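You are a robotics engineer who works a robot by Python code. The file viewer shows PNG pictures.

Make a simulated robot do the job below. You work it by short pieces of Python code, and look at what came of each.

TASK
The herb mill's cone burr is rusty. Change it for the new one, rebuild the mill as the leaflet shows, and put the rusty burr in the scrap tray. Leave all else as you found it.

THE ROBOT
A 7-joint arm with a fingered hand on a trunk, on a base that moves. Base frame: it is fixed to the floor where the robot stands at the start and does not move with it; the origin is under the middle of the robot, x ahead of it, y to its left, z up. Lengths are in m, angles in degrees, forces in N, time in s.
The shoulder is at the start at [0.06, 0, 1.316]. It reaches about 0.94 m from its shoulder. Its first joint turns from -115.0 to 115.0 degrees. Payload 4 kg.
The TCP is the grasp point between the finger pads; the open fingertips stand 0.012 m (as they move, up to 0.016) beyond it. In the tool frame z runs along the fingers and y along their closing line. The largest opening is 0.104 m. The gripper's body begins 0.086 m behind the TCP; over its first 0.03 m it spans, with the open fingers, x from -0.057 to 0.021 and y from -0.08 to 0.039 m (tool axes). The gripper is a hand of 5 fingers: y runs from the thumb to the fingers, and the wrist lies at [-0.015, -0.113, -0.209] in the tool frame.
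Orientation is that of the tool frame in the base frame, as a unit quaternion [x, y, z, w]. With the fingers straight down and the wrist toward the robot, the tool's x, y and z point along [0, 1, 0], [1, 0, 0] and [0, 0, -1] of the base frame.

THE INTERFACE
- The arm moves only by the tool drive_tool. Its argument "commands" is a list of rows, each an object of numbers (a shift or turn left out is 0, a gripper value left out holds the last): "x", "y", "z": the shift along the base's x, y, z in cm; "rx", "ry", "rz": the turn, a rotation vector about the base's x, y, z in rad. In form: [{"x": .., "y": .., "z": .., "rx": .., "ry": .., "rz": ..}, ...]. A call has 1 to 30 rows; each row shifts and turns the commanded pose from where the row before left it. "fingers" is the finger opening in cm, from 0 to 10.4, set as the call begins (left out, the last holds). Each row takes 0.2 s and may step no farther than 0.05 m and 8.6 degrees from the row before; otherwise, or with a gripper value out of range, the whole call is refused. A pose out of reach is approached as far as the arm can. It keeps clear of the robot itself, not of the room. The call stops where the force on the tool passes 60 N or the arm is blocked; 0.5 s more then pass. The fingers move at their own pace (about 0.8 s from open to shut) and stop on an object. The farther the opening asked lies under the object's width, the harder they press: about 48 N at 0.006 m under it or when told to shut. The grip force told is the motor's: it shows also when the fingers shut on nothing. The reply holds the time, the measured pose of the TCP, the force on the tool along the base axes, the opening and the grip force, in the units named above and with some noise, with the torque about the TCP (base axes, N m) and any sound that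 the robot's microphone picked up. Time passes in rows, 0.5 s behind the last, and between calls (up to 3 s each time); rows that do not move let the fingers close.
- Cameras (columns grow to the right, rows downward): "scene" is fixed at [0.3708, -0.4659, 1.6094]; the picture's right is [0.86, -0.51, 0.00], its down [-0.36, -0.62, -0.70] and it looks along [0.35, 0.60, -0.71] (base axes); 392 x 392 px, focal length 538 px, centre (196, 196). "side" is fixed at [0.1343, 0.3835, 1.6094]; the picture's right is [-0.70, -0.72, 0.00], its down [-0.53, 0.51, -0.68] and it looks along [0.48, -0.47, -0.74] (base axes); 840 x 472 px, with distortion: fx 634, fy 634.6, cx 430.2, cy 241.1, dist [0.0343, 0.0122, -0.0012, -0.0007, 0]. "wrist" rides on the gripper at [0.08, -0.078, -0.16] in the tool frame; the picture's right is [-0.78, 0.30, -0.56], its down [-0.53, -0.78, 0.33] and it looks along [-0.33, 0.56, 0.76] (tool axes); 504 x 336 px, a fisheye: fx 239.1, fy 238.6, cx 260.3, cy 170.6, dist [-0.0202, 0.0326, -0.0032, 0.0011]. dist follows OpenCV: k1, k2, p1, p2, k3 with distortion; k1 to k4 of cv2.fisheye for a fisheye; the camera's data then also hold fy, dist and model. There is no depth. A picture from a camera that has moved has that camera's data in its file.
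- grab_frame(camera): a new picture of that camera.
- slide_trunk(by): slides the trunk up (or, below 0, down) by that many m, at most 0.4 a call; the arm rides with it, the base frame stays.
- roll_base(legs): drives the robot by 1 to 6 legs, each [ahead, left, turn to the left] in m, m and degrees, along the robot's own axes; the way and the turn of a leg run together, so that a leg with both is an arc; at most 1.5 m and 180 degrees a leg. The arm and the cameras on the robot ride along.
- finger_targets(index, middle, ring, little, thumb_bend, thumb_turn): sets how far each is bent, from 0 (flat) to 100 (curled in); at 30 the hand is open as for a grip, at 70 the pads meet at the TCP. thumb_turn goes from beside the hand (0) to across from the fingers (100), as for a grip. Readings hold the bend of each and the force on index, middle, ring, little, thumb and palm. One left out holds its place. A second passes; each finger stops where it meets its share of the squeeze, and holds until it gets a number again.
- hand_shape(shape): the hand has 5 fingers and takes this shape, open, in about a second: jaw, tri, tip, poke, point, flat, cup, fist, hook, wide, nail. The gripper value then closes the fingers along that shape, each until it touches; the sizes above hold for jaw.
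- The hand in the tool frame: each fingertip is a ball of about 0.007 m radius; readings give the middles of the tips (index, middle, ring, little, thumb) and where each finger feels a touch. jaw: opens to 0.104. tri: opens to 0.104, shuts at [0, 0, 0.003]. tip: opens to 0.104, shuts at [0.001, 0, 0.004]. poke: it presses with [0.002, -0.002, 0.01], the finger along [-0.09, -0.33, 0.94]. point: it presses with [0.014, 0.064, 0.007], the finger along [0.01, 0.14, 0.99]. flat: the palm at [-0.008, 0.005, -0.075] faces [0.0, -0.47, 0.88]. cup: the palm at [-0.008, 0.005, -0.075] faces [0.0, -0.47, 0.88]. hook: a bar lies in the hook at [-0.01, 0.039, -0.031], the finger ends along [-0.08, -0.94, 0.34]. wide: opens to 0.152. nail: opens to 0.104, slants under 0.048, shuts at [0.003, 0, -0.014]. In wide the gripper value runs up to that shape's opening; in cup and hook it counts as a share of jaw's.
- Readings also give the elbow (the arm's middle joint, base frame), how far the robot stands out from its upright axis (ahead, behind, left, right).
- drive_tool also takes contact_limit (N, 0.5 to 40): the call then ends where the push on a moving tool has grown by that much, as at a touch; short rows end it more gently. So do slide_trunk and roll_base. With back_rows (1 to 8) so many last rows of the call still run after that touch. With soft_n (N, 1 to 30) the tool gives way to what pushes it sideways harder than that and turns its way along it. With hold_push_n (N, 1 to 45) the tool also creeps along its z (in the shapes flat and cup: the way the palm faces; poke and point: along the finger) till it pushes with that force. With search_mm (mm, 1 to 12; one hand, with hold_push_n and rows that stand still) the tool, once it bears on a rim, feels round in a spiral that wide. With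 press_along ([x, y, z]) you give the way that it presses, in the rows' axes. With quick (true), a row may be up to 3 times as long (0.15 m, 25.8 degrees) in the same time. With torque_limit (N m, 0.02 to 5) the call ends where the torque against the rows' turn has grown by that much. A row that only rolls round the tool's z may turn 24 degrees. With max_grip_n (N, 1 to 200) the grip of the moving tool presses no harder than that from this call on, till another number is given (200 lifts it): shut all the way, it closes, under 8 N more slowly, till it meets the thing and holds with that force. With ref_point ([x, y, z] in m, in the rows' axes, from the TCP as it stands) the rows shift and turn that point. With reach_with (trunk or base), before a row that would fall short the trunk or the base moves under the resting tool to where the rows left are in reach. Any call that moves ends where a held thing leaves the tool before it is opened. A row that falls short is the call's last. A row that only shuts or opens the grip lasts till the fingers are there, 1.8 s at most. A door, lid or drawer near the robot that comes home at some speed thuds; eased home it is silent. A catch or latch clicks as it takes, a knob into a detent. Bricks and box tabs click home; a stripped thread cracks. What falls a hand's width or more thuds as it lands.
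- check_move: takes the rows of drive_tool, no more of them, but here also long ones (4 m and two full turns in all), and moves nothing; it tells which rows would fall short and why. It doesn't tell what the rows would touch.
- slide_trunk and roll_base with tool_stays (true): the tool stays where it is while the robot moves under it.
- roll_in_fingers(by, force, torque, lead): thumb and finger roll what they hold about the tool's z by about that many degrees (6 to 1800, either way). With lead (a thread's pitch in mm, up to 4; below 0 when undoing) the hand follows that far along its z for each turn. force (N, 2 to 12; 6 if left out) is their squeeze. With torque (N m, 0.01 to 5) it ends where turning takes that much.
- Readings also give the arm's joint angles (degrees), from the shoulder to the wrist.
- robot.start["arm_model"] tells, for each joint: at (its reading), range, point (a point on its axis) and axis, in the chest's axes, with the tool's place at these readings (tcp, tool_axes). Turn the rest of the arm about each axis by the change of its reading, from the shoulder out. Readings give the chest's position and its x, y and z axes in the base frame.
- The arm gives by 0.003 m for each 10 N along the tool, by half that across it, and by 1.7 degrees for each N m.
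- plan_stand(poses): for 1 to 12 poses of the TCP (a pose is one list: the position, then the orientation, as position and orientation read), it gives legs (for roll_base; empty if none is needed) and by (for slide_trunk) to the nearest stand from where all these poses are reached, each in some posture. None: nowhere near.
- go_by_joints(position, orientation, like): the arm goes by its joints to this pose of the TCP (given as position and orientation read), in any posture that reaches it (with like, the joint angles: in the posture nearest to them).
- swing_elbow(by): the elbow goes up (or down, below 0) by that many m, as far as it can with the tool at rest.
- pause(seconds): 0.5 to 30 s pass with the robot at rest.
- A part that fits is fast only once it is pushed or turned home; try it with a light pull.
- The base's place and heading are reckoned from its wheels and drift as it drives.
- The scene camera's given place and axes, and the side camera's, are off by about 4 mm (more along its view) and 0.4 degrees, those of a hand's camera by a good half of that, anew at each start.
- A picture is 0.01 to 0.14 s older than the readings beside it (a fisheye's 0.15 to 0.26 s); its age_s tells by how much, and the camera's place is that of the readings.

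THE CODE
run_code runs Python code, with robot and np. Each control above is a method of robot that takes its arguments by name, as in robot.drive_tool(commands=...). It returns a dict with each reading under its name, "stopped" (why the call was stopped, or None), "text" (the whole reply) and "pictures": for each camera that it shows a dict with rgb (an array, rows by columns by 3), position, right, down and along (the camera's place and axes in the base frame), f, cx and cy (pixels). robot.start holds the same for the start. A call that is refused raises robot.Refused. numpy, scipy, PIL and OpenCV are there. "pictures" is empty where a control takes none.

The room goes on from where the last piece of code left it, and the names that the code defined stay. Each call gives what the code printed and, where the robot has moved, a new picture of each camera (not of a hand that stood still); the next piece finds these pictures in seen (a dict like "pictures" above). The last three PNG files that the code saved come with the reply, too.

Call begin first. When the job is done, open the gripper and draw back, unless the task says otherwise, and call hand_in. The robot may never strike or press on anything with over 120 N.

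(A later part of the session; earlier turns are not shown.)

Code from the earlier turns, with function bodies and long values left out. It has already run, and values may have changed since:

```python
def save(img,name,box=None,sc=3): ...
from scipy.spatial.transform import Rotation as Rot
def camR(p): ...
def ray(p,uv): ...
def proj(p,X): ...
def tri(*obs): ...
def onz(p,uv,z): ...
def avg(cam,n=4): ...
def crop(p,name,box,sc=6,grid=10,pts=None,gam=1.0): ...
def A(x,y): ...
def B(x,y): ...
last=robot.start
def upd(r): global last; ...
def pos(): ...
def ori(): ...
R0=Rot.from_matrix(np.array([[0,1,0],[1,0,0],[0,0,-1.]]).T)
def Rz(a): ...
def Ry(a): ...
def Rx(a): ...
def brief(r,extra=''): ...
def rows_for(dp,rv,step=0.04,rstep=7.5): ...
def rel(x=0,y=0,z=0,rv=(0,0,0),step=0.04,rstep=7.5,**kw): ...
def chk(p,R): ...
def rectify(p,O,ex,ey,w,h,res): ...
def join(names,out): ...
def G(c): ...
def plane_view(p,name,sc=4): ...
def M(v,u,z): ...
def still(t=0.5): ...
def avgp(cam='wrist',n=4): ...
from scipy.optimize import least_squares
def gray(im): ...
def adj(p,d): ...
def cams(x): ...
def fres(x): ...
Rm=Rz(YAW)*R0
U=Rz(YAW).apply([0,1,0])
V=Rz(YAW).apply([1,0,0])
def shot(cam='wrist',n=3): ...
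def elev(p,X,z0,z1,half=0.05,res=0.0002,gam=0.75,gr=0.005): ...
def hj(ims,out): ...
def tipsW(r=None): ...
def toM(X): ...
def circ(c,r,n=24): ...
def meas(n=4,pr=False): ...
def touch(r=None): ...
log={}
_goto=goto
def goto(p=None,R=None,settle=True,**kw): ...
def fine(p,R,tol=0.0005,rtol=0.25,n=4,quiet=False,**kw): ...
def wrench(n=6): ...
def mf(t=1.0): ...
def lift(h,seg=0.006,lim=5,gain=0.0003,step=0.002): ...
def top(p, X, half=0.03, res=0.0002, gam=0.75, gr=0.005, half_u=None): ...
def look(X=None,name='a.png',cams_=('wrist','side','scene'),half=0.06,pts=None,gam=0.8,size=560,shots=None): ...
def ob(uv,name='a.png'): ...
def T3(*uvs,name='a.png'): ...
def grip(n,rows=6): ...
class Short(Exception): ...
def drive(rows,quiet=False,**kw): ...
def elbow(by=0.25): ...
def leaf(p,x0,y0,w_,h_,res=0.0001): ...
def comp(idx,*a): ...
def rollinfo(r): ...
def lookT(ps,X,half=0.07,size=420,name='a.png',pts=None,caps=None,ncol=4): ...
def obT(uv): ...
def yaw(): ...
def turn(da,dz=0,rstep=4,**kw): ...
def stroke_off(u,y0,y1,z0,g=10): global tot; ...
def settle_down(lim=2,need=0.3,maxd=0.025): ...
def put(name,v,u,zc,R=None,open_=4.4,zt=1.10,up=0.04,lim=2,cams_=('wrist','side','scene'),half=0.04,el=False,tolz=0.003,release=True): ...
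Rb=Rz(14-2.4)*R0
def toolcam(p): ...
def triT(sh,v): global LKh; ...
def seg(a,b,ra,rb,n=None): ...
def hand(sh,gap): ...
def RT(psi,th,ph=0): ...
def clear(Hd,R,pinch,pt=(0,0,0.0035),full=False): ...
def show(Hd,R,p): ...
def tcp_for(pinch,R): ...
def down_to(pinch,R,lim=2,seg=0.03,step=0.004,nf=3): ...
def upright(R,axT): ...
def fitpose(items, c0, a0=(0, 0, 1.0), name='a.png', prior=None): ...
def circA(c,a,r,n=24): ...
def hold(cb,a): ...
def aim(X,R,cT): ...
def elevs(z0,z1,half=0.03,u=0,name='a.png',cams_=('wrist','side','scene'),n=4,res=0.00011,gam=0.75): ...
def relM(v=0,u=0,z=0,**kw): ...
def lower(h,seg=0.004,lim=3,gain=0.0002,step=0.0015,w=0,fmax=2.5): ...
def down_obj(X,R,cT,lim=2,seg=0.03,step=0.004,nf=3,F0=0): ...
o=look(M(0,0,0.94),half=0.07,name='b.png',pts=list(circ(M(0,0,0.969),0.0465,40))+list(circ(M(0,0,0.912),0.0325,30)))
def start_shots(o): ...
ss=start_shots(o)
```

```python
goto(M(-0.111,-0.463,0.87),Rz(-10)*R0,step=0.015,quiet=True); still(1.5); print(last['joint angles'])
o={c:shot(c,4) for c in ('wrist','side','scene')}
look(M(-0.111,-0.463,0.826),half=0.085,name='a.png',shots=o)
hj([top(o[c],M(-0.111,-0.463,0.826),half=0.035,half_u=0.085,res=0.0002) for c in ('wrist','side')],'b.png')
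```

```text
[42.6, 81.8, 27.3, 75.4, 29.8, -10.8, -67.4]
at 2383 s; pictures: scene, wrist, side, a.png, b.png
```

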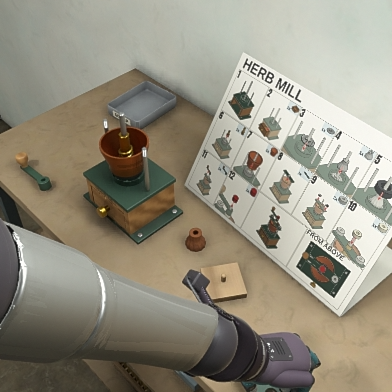

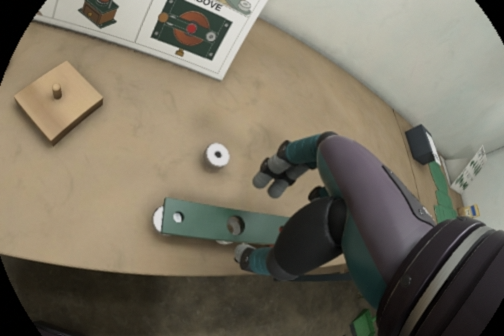

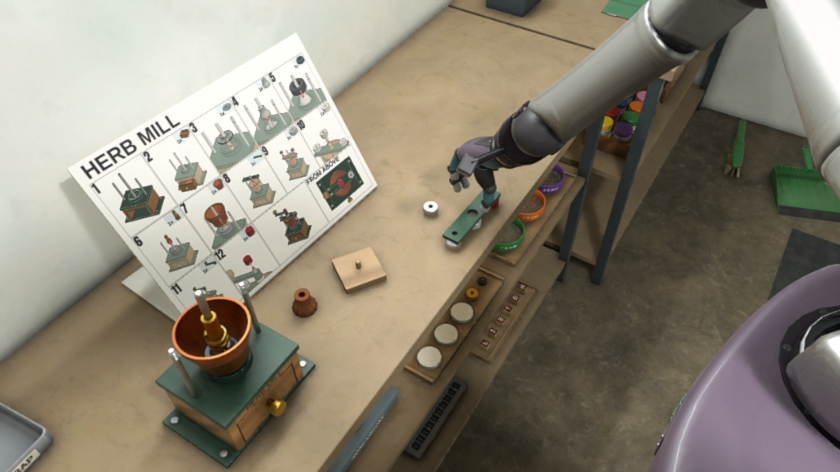

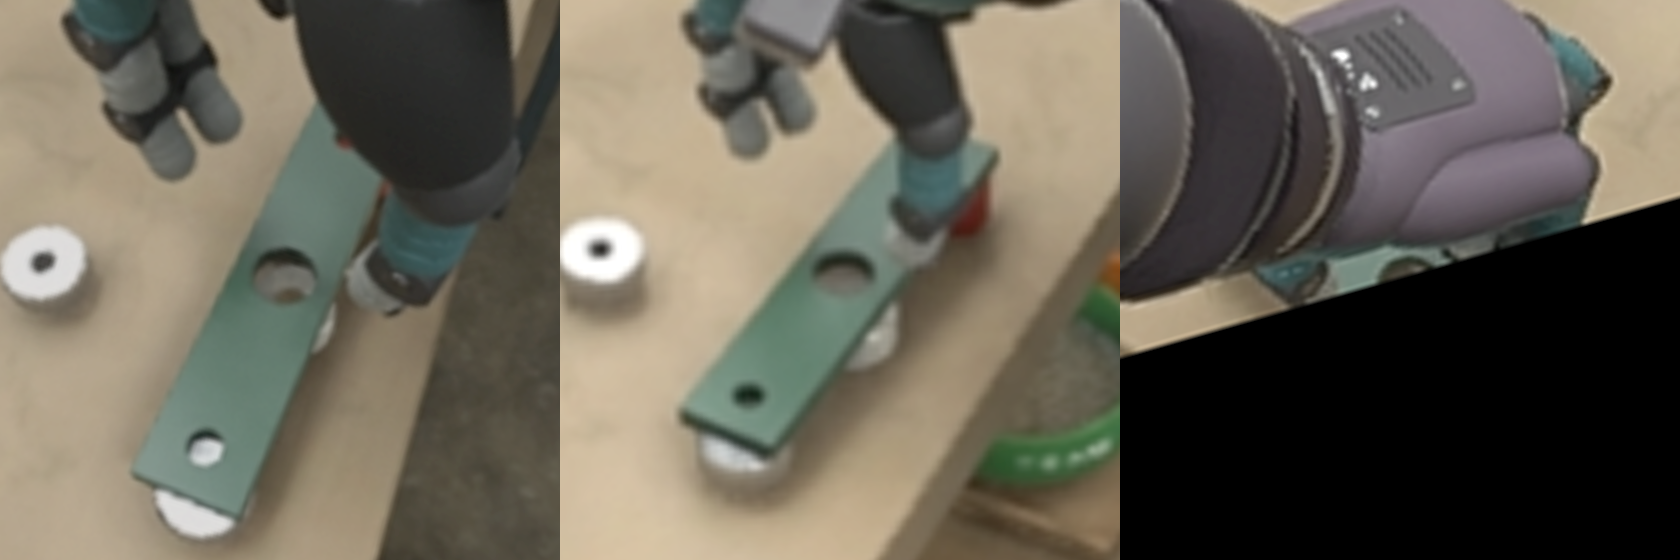

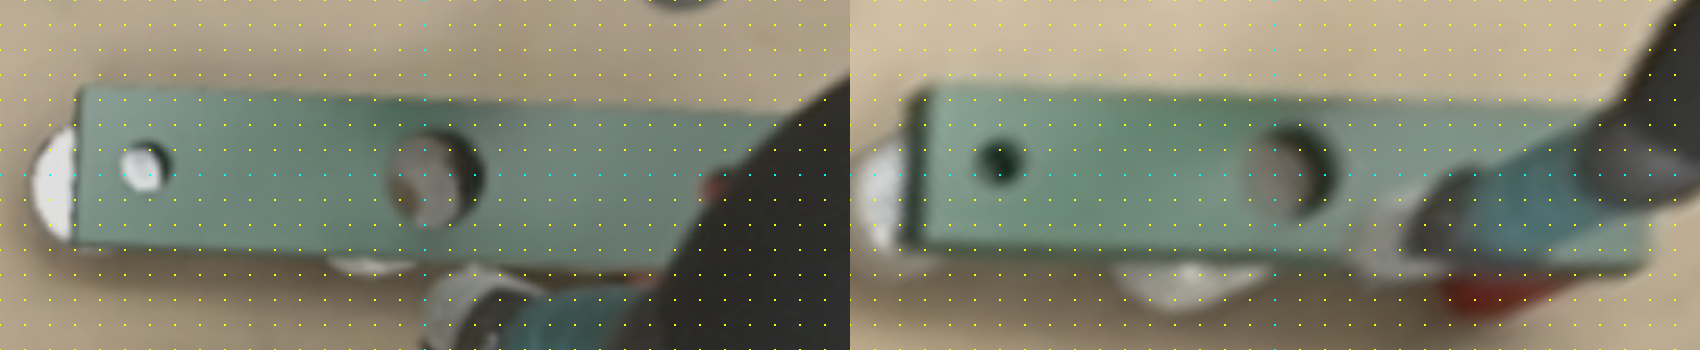

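```python
Rb2=Rot.from_rotvec(np.radians(-2.2)*U)*Rz(11.5)*R0
goto(M(-0.1095,-0.4650,0.85),Rb2,rstep=4,quiet=True); print(last['joint angles'])
fine(M(-0.1095,-0.4650,0.845),Rb2,n=2)
r=goto(M(-0.1095,-0.4650,0.8245),Rb2,step=0.003,contact_limit=2,quiet=True); print(r['stopped'],touch())
fine(M(-0.1095,-0.4650,0.8243),Rb2,n=4,contact_limit=2); print(toM(tipsW()),touch(),last['joint angles'])
o=look(M(-0.111,-0.4655,0.822),half=0.05,name='a.png',cams_=('wrist','side'),size=750)
```

```text
[49.3, 88.7, 34.2, 67.1, 15.5, 6.0, -80.7]
fine M [-0.1096 -0.466   0.8456] err [ 0.1 -1.   0.6] ang 0.60 it1 F[0.9, -0.3, 0.4]
None None
fine M [-0.1088 -0.4664  0.824 ] err [ 1.  -1.2 -0.3] ang 0.33 it3 F[-0.2, 0.4, -0.7]
[[-0.0763 -0.4591  0.8213]
 [-0.077  -0.4765  0.821 ]
 [-0.1186 -0.4906  0.8789]
 [-0.121  -0.5027  0.8848]
 [-0.1412 -0.4646  0.82  ]] None [48.8, 92.8, 34.9, 63.3, 14.2, 5.8, -81.9]
at 2404 s; pictures: scene, wrist, side, a.png
```

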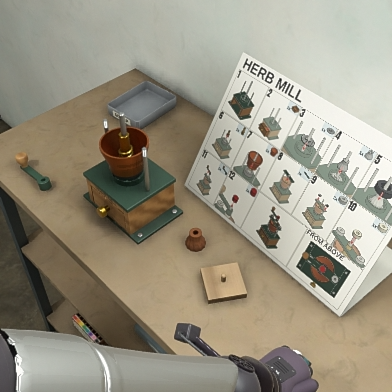

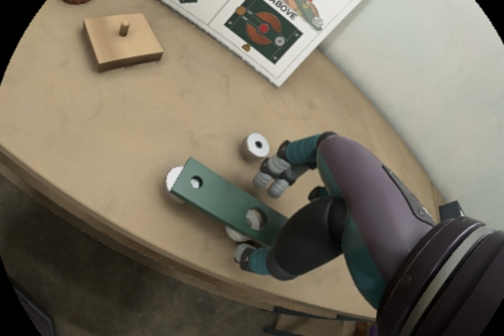

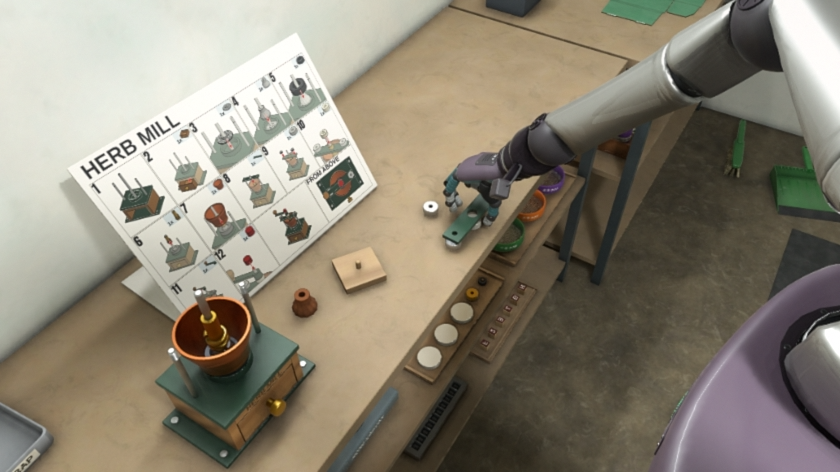

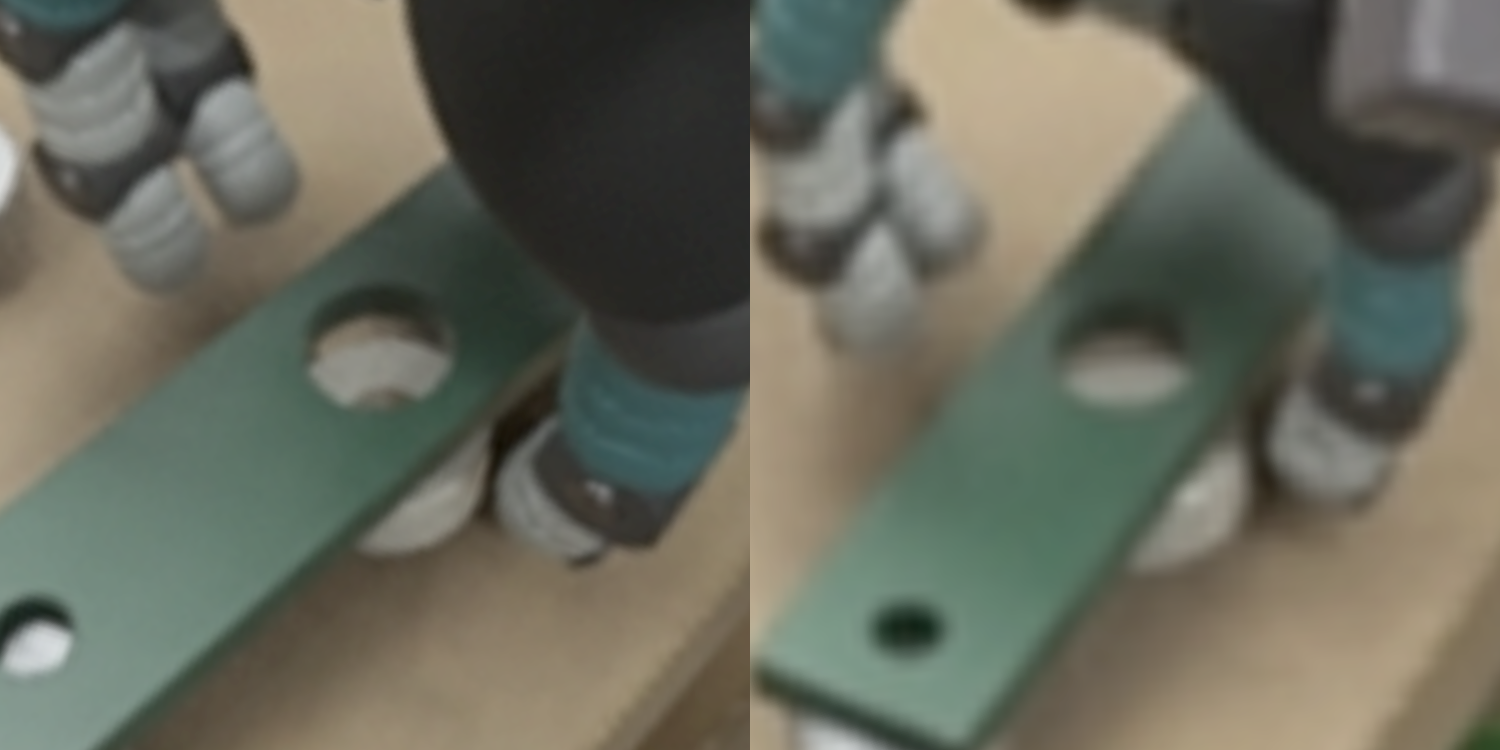

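```python
X1=T3((380,347),(1122,355)); X2=T3((32,637),(908,630))
o=look(M(-0.111,-0.4655,0.822),half=0.05,name='a.png',cams_=('wrist','side'),size=750,shots=o,pts=list(tipsW()[[0,1,4]])+list(circ(X1,0.01)))
```

```text
M [-0.108  -0.4701  0.8207] W [ 0.6501 -0.2205  0.8207] tool [-0.0036  0.0008  0.0034] [0.0003, 0.0003]
M [-0.1075 -0.4095  0.8242] W [ 0.636  -0.1616  0.8242] tool [ 0.057  -0.0012 -0.0004] [0.0002, 0.0002]
at 2404 s; pictures: a.png
```

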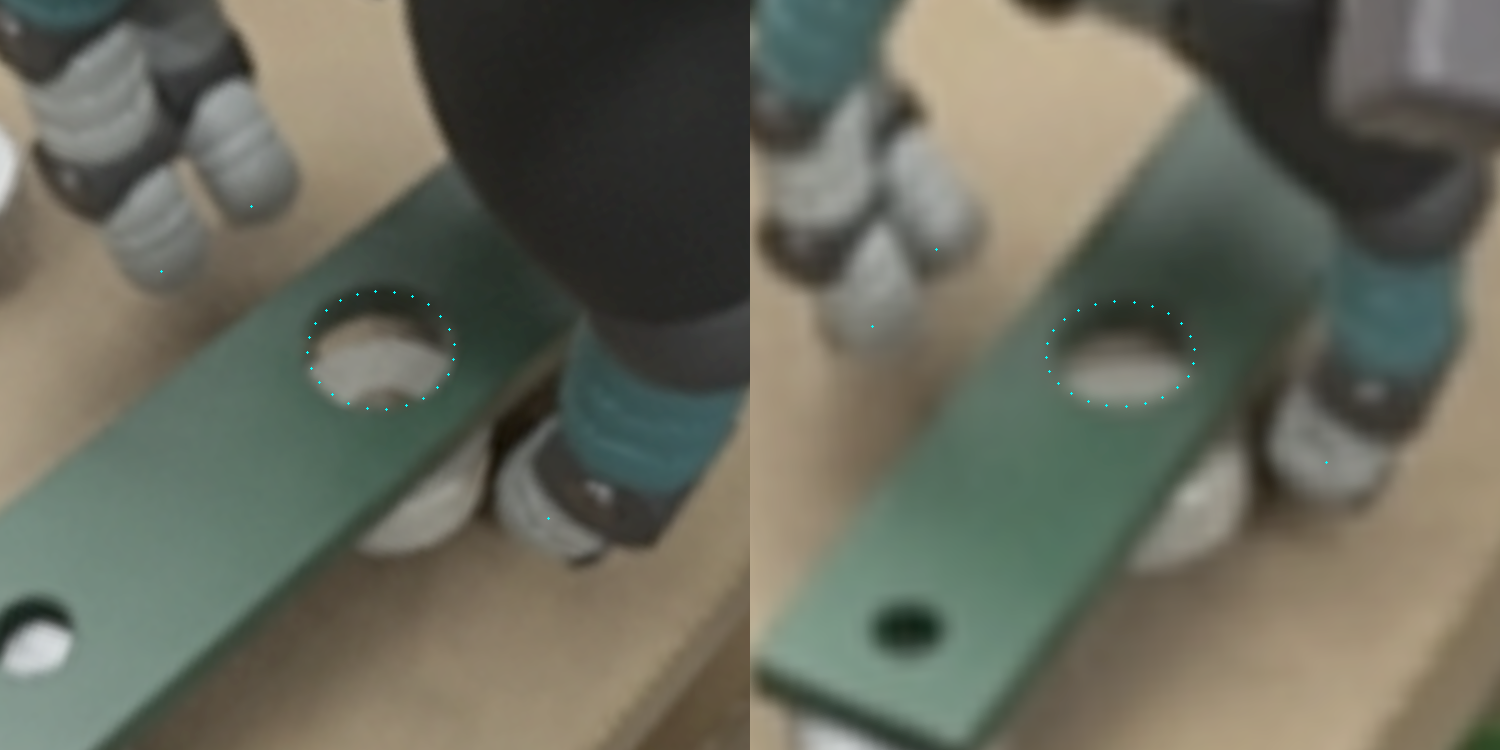

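```python
grip(12); log['bridge_pick2']=(pos(),ori(),last['fingertips'],touch()); print(toM(tipsW()))
o0=look(M(-0.111,-0.4655,0.822),half=0.075,name='a.png',cams_=('wrist','side'),size=750)
lift(0.012,seg=0.006)
print(touch(),mf())
o=look(M(-0.111,-0.4655,0.834),half=0.075,name='b.png',cams_=('wrist','side'),size=750)
```

```text
t2408.1 p[0.6475, -0.2173, 0.825] ypr[11.4 -2.1 -0.2] F[-0.5, 0.0, 0.7] T[0.02, 0.02, -0.01] gap 0.0267 g12.4 ff[6.1, 6.0, 0.1, 0.1, 12.1, 0.1]  
touch: [[0.0093, 0.0153, 0.003], [-0.0083, 0.0148, 0.0033], -, -, [0.0001, -0.0168, 0.0029]] [[0.0087, 0.0191, 0.0034], [-0.0091, 0.0193, 0.0034], [0.0007, -0.0234, 0.0029]] meanF [-0.08  0.08  0.11] M [-0.1098 -0.4663  0.825 ]
[[-0.0902 -0.4585  0.8223]
 [-0.0908 -0.4763  0.8223]
 [-0.1185 -0.4909  0.8899]
 [-0.1197 -0.5034  0.8963]
 [-0.133  -0.4646  0.8212]]
[-0.1081 -0.4645  0.8311] [ 0.42  0.09 -0.78] [6.4, 5.9, 0.0, 0.0, 12.0, 0.0] 0.0267 []
[-0.1078 -0.464   0.8371] [ 0.13 -0.05 -0.98] [6.3, 5.8, 0.0, 0.0, 11.9, 0.1] 0.0267 []
touch: [[0.009, 0.0149, 0.0031], [-0.0089, 0.0147, 0.0031], -, -, [-0.0005, -0.017, 0.0027]] [ 0.12 -0.2  -0.8 ]
at 2415 s; pictures: scene, wrist, side, a.png, b.png
```

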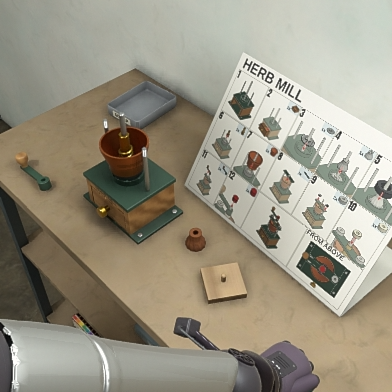

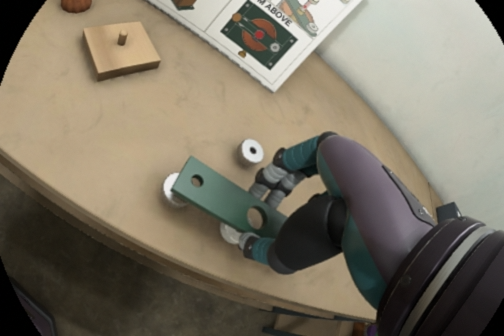

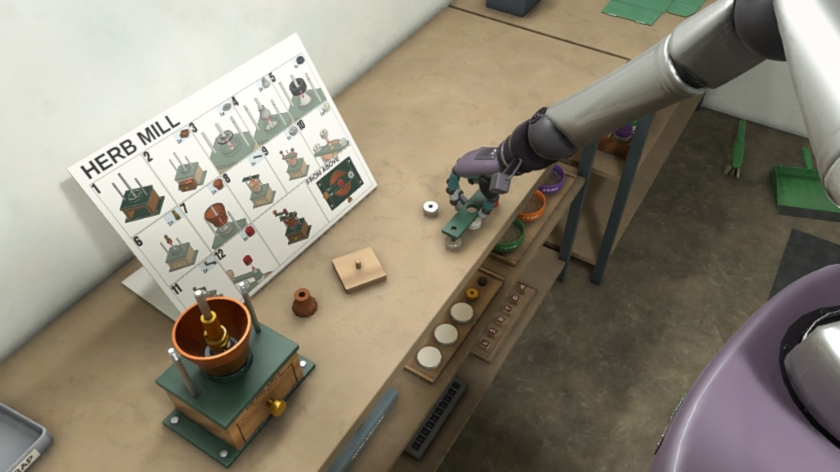

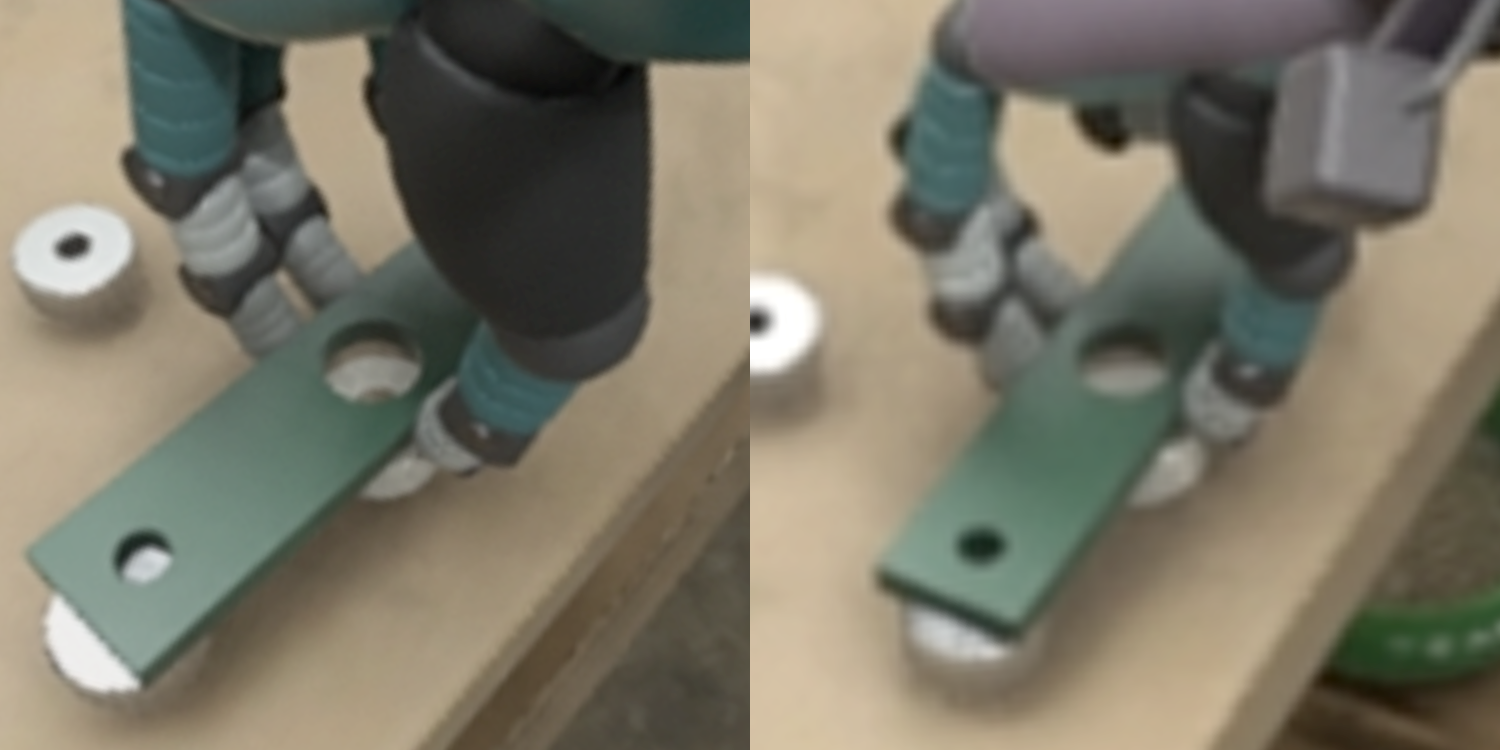

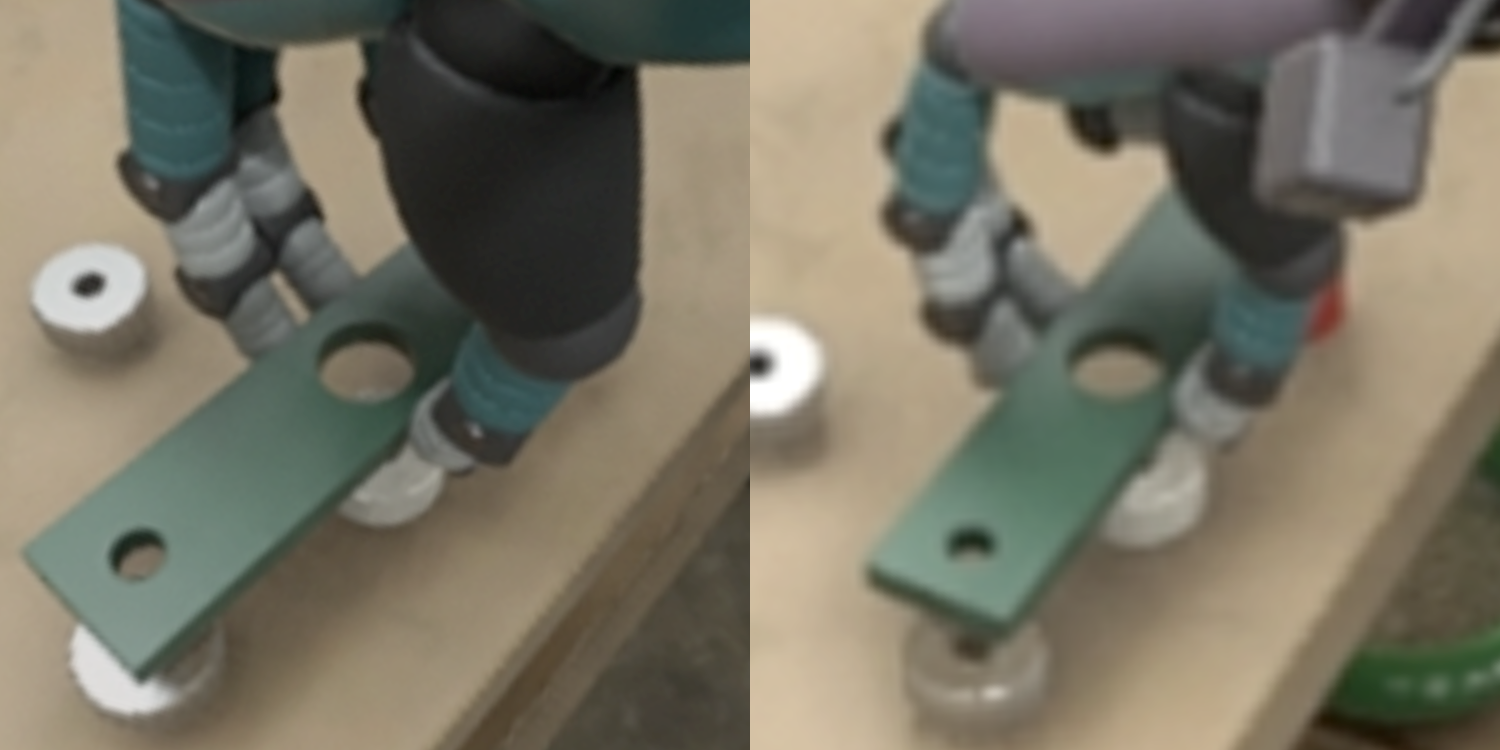

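```python
Rb3=Rot.from_rotvec(np.radians(-2.2)*U)*Rz(14)*R0
goto(M(-0.109,-0.465,0.90),None,step=0.01,quiet=True,settle=False)
goto(M(-0.109,-0.465,1.07),Rot.from_rotvec(np.radians(-2.2)*U)*Rz(0)*R0,step=0.015,quiet=True,settle=False); print(last['joint angles'])
goto(M(-0.05,-0.2,1.07),None,step=0.02,quiet=True,settle=False); print(last['joint angles'])
goto(M(0.001,0,1.07),Rb3,step=0.02,quiet=True,settle=False); print(last['joint angles'],touch())
fine(M(0.001,0,1.05),Rb3,n=3)
o={c:shot(c,4) for c in ('wrist','side','scene')}
look(M(0,0,1.04),half=0.085,name='a.png',shots=o,size=620);
```

```text
[42.0, 52.8, 21.4, 86.6, 29.2, 9.8, -61.4]
[0.1, 44.8, 6.2, 100.9, 43.2, -7.8, -42.3]
[-41.3, 52.2, -22.5, 87.9, 55.2, 6.2, -34.1] touch: [[0.0093, 0.0147, 0.0024], [-0.0103, 0.0148, 0.0024], -, -, [0.001, -0.0175, 0.0035]]
fine M [0.0013 0.0002 1.0496] err [ 0.3  0.3 -0.4] ang 0.52 it2 F[0.0, 0.0, -0.4]
at 2435 s; pictures: scene, wrist, side, a.png
```

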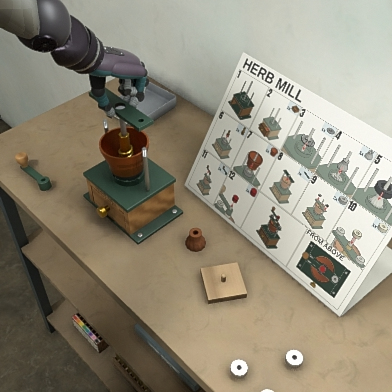

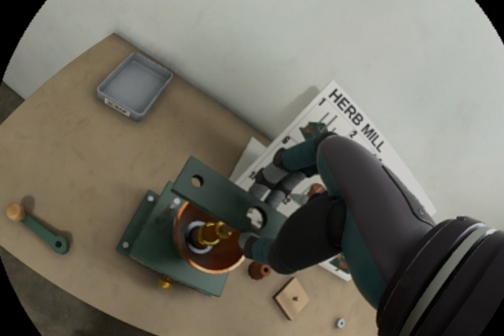

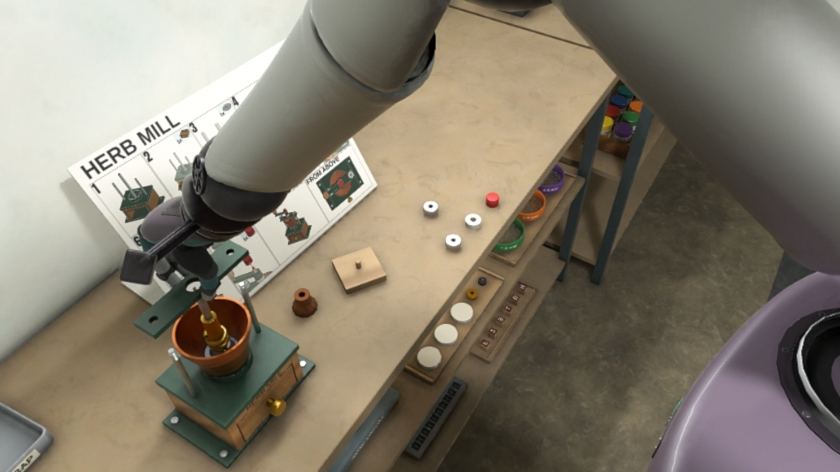

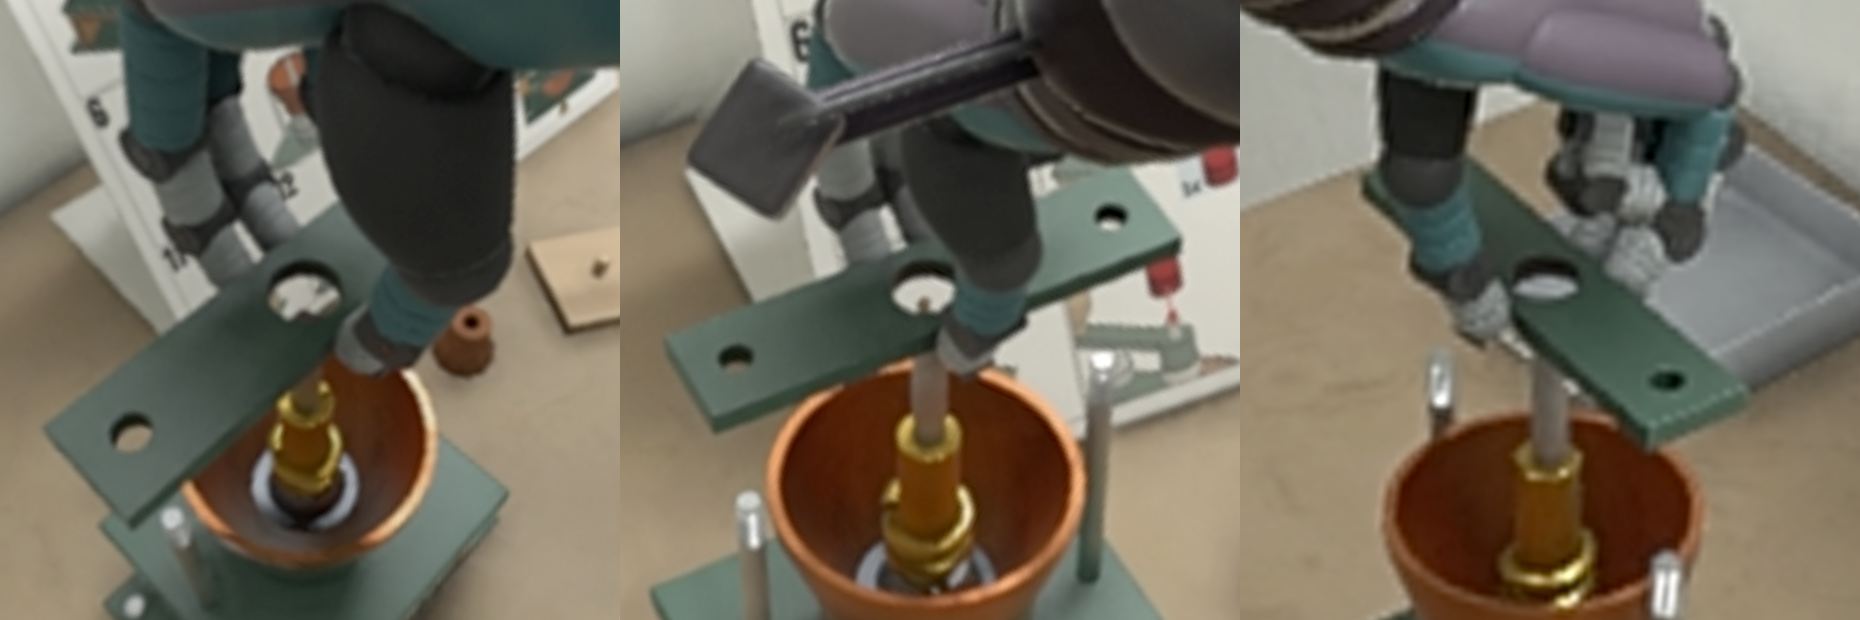

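```python
def fitrigid(obs,c0,R0_,name='a.png',w=None):
    rays=[(np.array(m,float),ray(*ob(uv,name))) for m,uv in obs]
    def f(x):
        R=Rot.from_rotvec(x[3:6])*R0_; out=[]
        for m,(o_,d) in rays:
            c=x[:3]+R.apply(m); e=np.cross(d,[0,0,1.]); e/=np.linalg.norm(e); out+=[(c-o_)@e,(c-o_)@np.cross(d,e)]
        return np.array(out)*1000
    s=least_squares(f,np.r_[c0,0,0,0],x_scale=[.001]*3+[.02]*3); x=s.x
    rv=x[3:6]; print('c M',toM(x[:3])[0],'rot about V,U,Z deg',np.round(np.degrees([rv@V,rv@U,rv[2]]),2),'res',np.round(s.fun,1).reshape(-1,2).tolist())
    return x[:3],Rot.from_rotvec(rv)*R0_
RM=Rz(14)
L=.071;W=.016;H=.0572
obs=[((0,H,0),(131,431)),((0,0,0),(304,290)),((W,L,0),(47,428)),((-W,L,0),(130,518)),
((0,H,0),(736,356)),((0,0,0),(926,286)),((0,-H,0),(1110,215)),((W,L,0),(667,340)),((-W,L,0),(716,420)),((-W,-L,0),(1181,238)),((W,-L,0),(1125,168)),
((0,0,0),(1546,277)),((0,-H,0),(1667,380)),((-W,-L,0),(1650,432)),((W,-L,0),(1746,395)),((-W,L,0),(1364,180))]
cb,Rbr=fitrigid(obs,M(0,0,1.05),RM)
bT=ori().inv().apply(cb-pos()); bR=ori().inv()*Rbr; print(bT)
T3((750,500),(175,515)); T3((750,500),(1441,358)); T3((1102,360),(1666,560))
```

```text
c M [-0.0001  0.0009  1.0498] rot about V,U,Z deg [-0.61  1.74 -0.66] res [[0.4, 0.7], [1.0, 0.3], [-0.2, -0.2], [-0.8, 0.3], [-0.3, 0.9], [0.4, 0.3], [0.4, 0.6], [-0.9, -0.4], [-1.1, -0.7], [0.7, -0.4], [0.3, -0.5], [0.6, 0.7], [0.6, 1.1], [-0.1, -0.4], [0.9, -1.0], [-0.3, -0.8]]
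[ 0.0007 -0.0014 -0.0002]
M [0.0019 0.0563 0.9872] W [0.6295 0.3168 0.9872] tool [ 0.0556 -0.0019  0.0629] [0.0001, 0.0001]
M [0.0004 0.0567 0.9884] W [0.6279 0.3168 0.9884] tool [ 0.056  -0.0034  0.0616] [0.0005, 0.0005]
M [-0.0005 -0.0566  0.9902] W [0.6545 0.2067 0.9902] tool [-0.0573 -0.0038  0.0588] [0.0, 0.0]
at 2435 s; pictures: none, as the robot has not moved
```

```python
def br_pose(c,yw=13.6):
    R=Rz(yw)*bR.inv(); return np.array(c)-R.apply(bT),R
p,R=br_pose(M(0,0,1.05)); fine(p,R,n=2)
p,R=br_pose(M(0,0,1.0))
r=goto(p,R,step=0.003,contact_limit=2,quiet=True); print(r['stopped'],touch())
fine(p,R,n=4,contact_limit=2); print(mf())
o={c:shot(c,4) for c in ('wrist','side','scene')}
look(M(0,0,0.997),half=0.085,name='a.png',shots=o,size=620)
hj([elev(o[c],M(0,u,0),0.97,1.02,0.02,0.00011,0.75) for c,u in (('wrist',.0568),('side',.0568),('side',-.0568),('scene',-.0568))],'b.png')
```

```text
fine M [ 0.0005 -0.0014  1.05  ] err [-0.7 -0.9  0.1] ang 0.37 it1 F[0.1, 0.1, -1.1]
None touch: [[0.0089, 0.0151, 0.0041], [-0.0091, 0.0147, 0.0026], -, -, [0.0003, -0.0163, 0.0026]]
fine M [ 0.0017 -0.003   0.9999] err [ 0.8 -2.2  0. ] ang 0.16 it3 F[0.6, 0.0, -1.4]
[ 0.05 -0.13 -0.56]
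at 2457 s; pictures: scene, wrist, side, a.png, b.png
```

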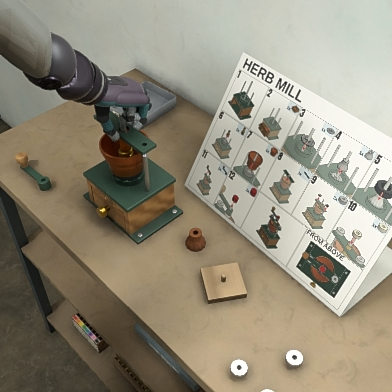

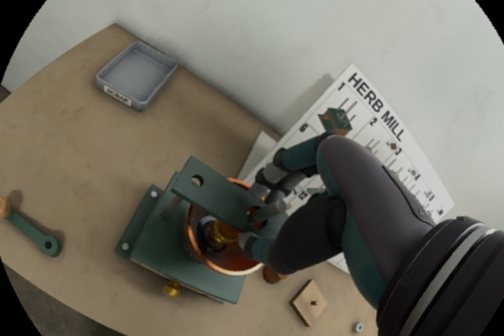

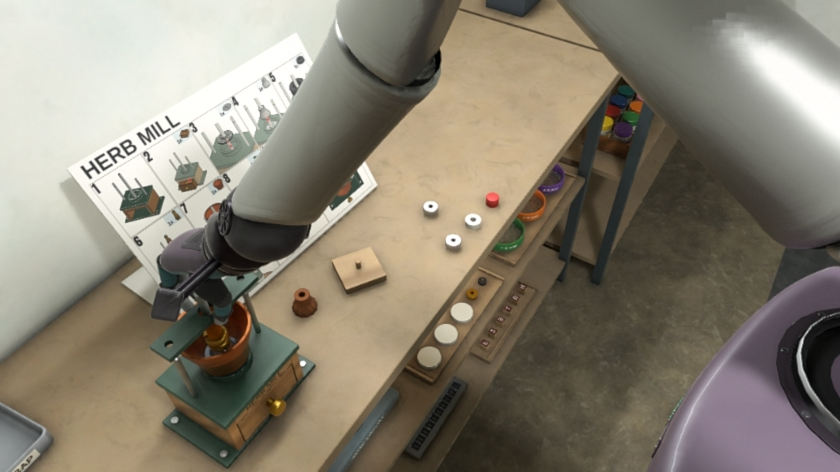

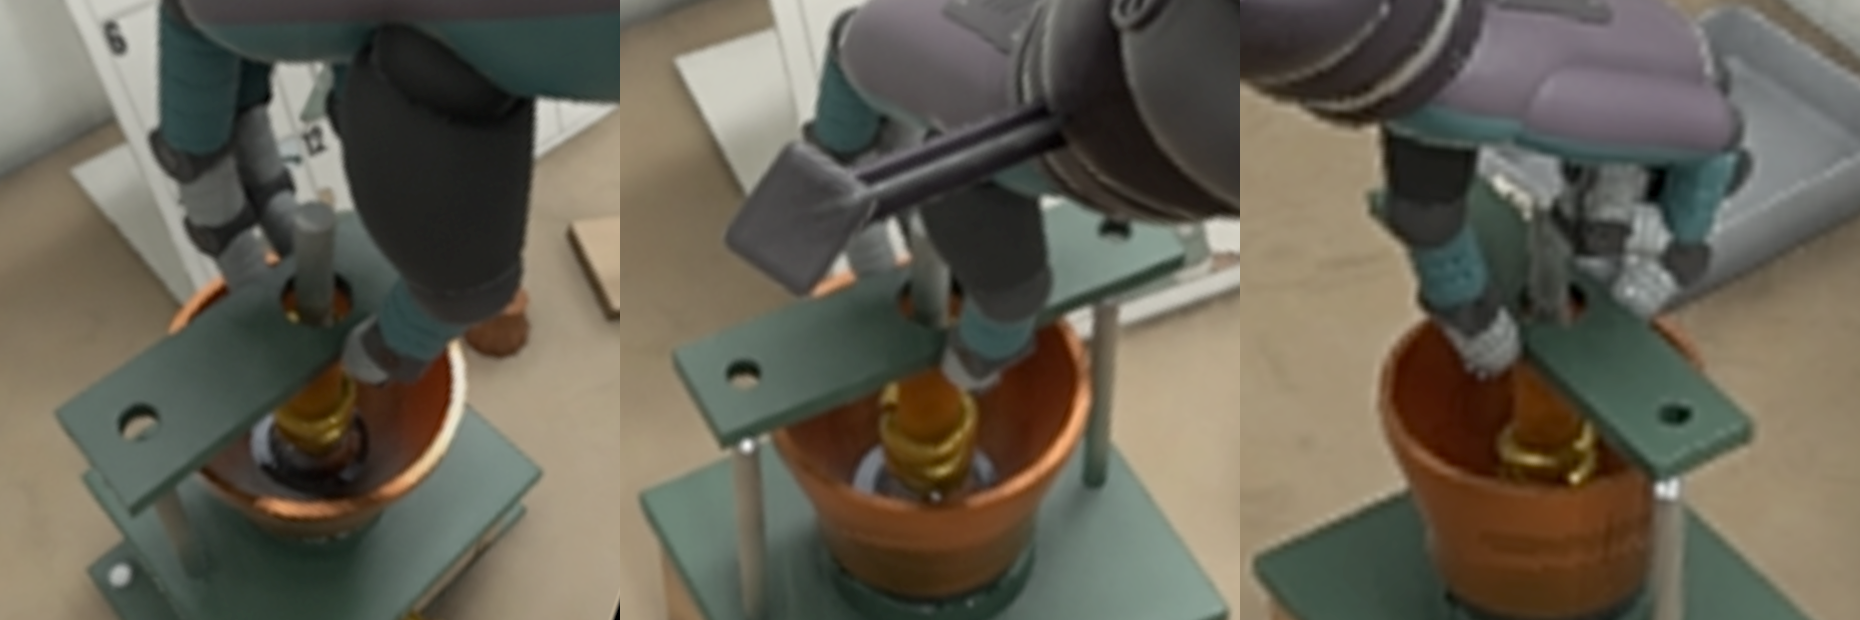

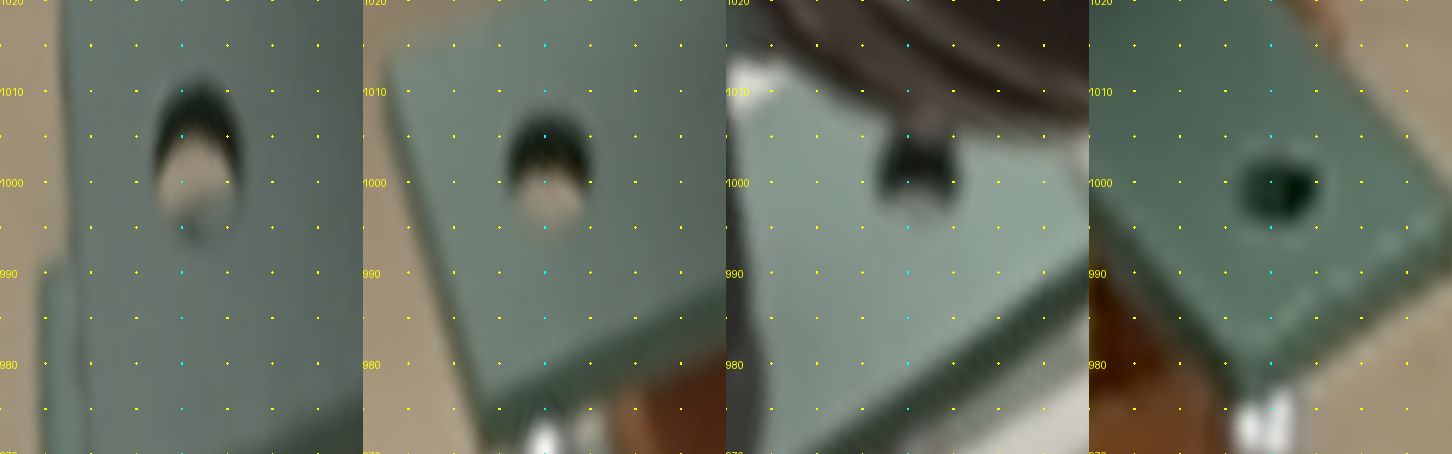

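```python
Rbo=R
fine(M(0.001,-0.0015,0.9985),Rbo,n=5,contact_limit=2)
def lower2(vu,z1,R,seg=0.003,lim=2.5,w=0,step=0.0012,fmax=2.0,nmax=14):
    # lowers along a fixed line; stops where it bears
    for k in range(nmax):
        z=max(z1,pos()[2]-seg)
        r=_goto(M(vu[0],vu[1],z),None,step=step,contact_limit=lim,quiet=True)
        F=mf(1.0); print(toM(pos())[0],'Fvuz',np.round([F@V,F@U,F[2]+w],2),last['torque'],last['finger forces'],'STOP' if r['stopped'] else '',[l for l in r['text'].split('\n') if 'heard' in l])
        if F[2]+w>fmax or (r['stopped'] and F[2]+w>0.9): return False
        if pos()[2]<z1+0.0008: return True
    return None
print(lower2((0.001,-0.0015),0.986,Rbo,w=0.85),touch())
o={c:shot(c,4) for c in ('wrist','side','scene')}
look(M(0,0,0.99),half=0.085,name='a.png',shots=o,size=620)
hj([elev(o[c],M(0,u,0),0.96,1.01,0.02,0.00011,0.75) for c,u in (('wrist',.0568),('side',.0568),('side',-.0568),('scene',-.0568))],'b.png')
```

```text
fine M [ 0.0006 -0.0014  0.9986] err [-0.4  0.   0.1] ang 0.16 it3 F[0.3, 0.6, -1.0]
[ 0.0018 -0.0012  0.9952] Fvuz [ 0.01  0.07 -0.07] [0.01, 0.0, 0.01] [5.7, 6.0, 0.0, 0.0, 11.8, 0.0]  []
[ 0.0012 -0.0007  0.9923] Fvuz [ 0.17  0.24 -0.04] [-0.01, 0.05, 0.02] [5.6, 6.5, 0.1, 0.1, 12.0, 0.1]  []
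[ 0.0009 -0.0026  0.9898] Fvuz [0.04 2.3  0.7 ] [0.0, -0.01, -0.02] [5.4, 6.5, 0.0, 0.0, 12.0, 0.1]  []
[ 0.0012 -0.0017  0.987 ] Fvuz [-0.11 -0.07 -0.26] [-0.01, -0.02, 0.01] [5.9, 6.0, 0.1, 0.0, 12.0, 0.0]  []
[ 0.0004 -0.0003  0.9851] Fvuz [0.03 0.2  0.29] [0.01, 0.02, 0.0] [5.3, 6.3, 0.0, 0.0, 11.5, 0.1]  []
True touch: [[0.0091, 0.0142, 0.0039], [-0.009, 0.0157, 0.0024], -, -, [0.0004, -0.0183, 0.0028]]
at 2476 s; pictures: scene, wrist, side, a.png, b.png
```

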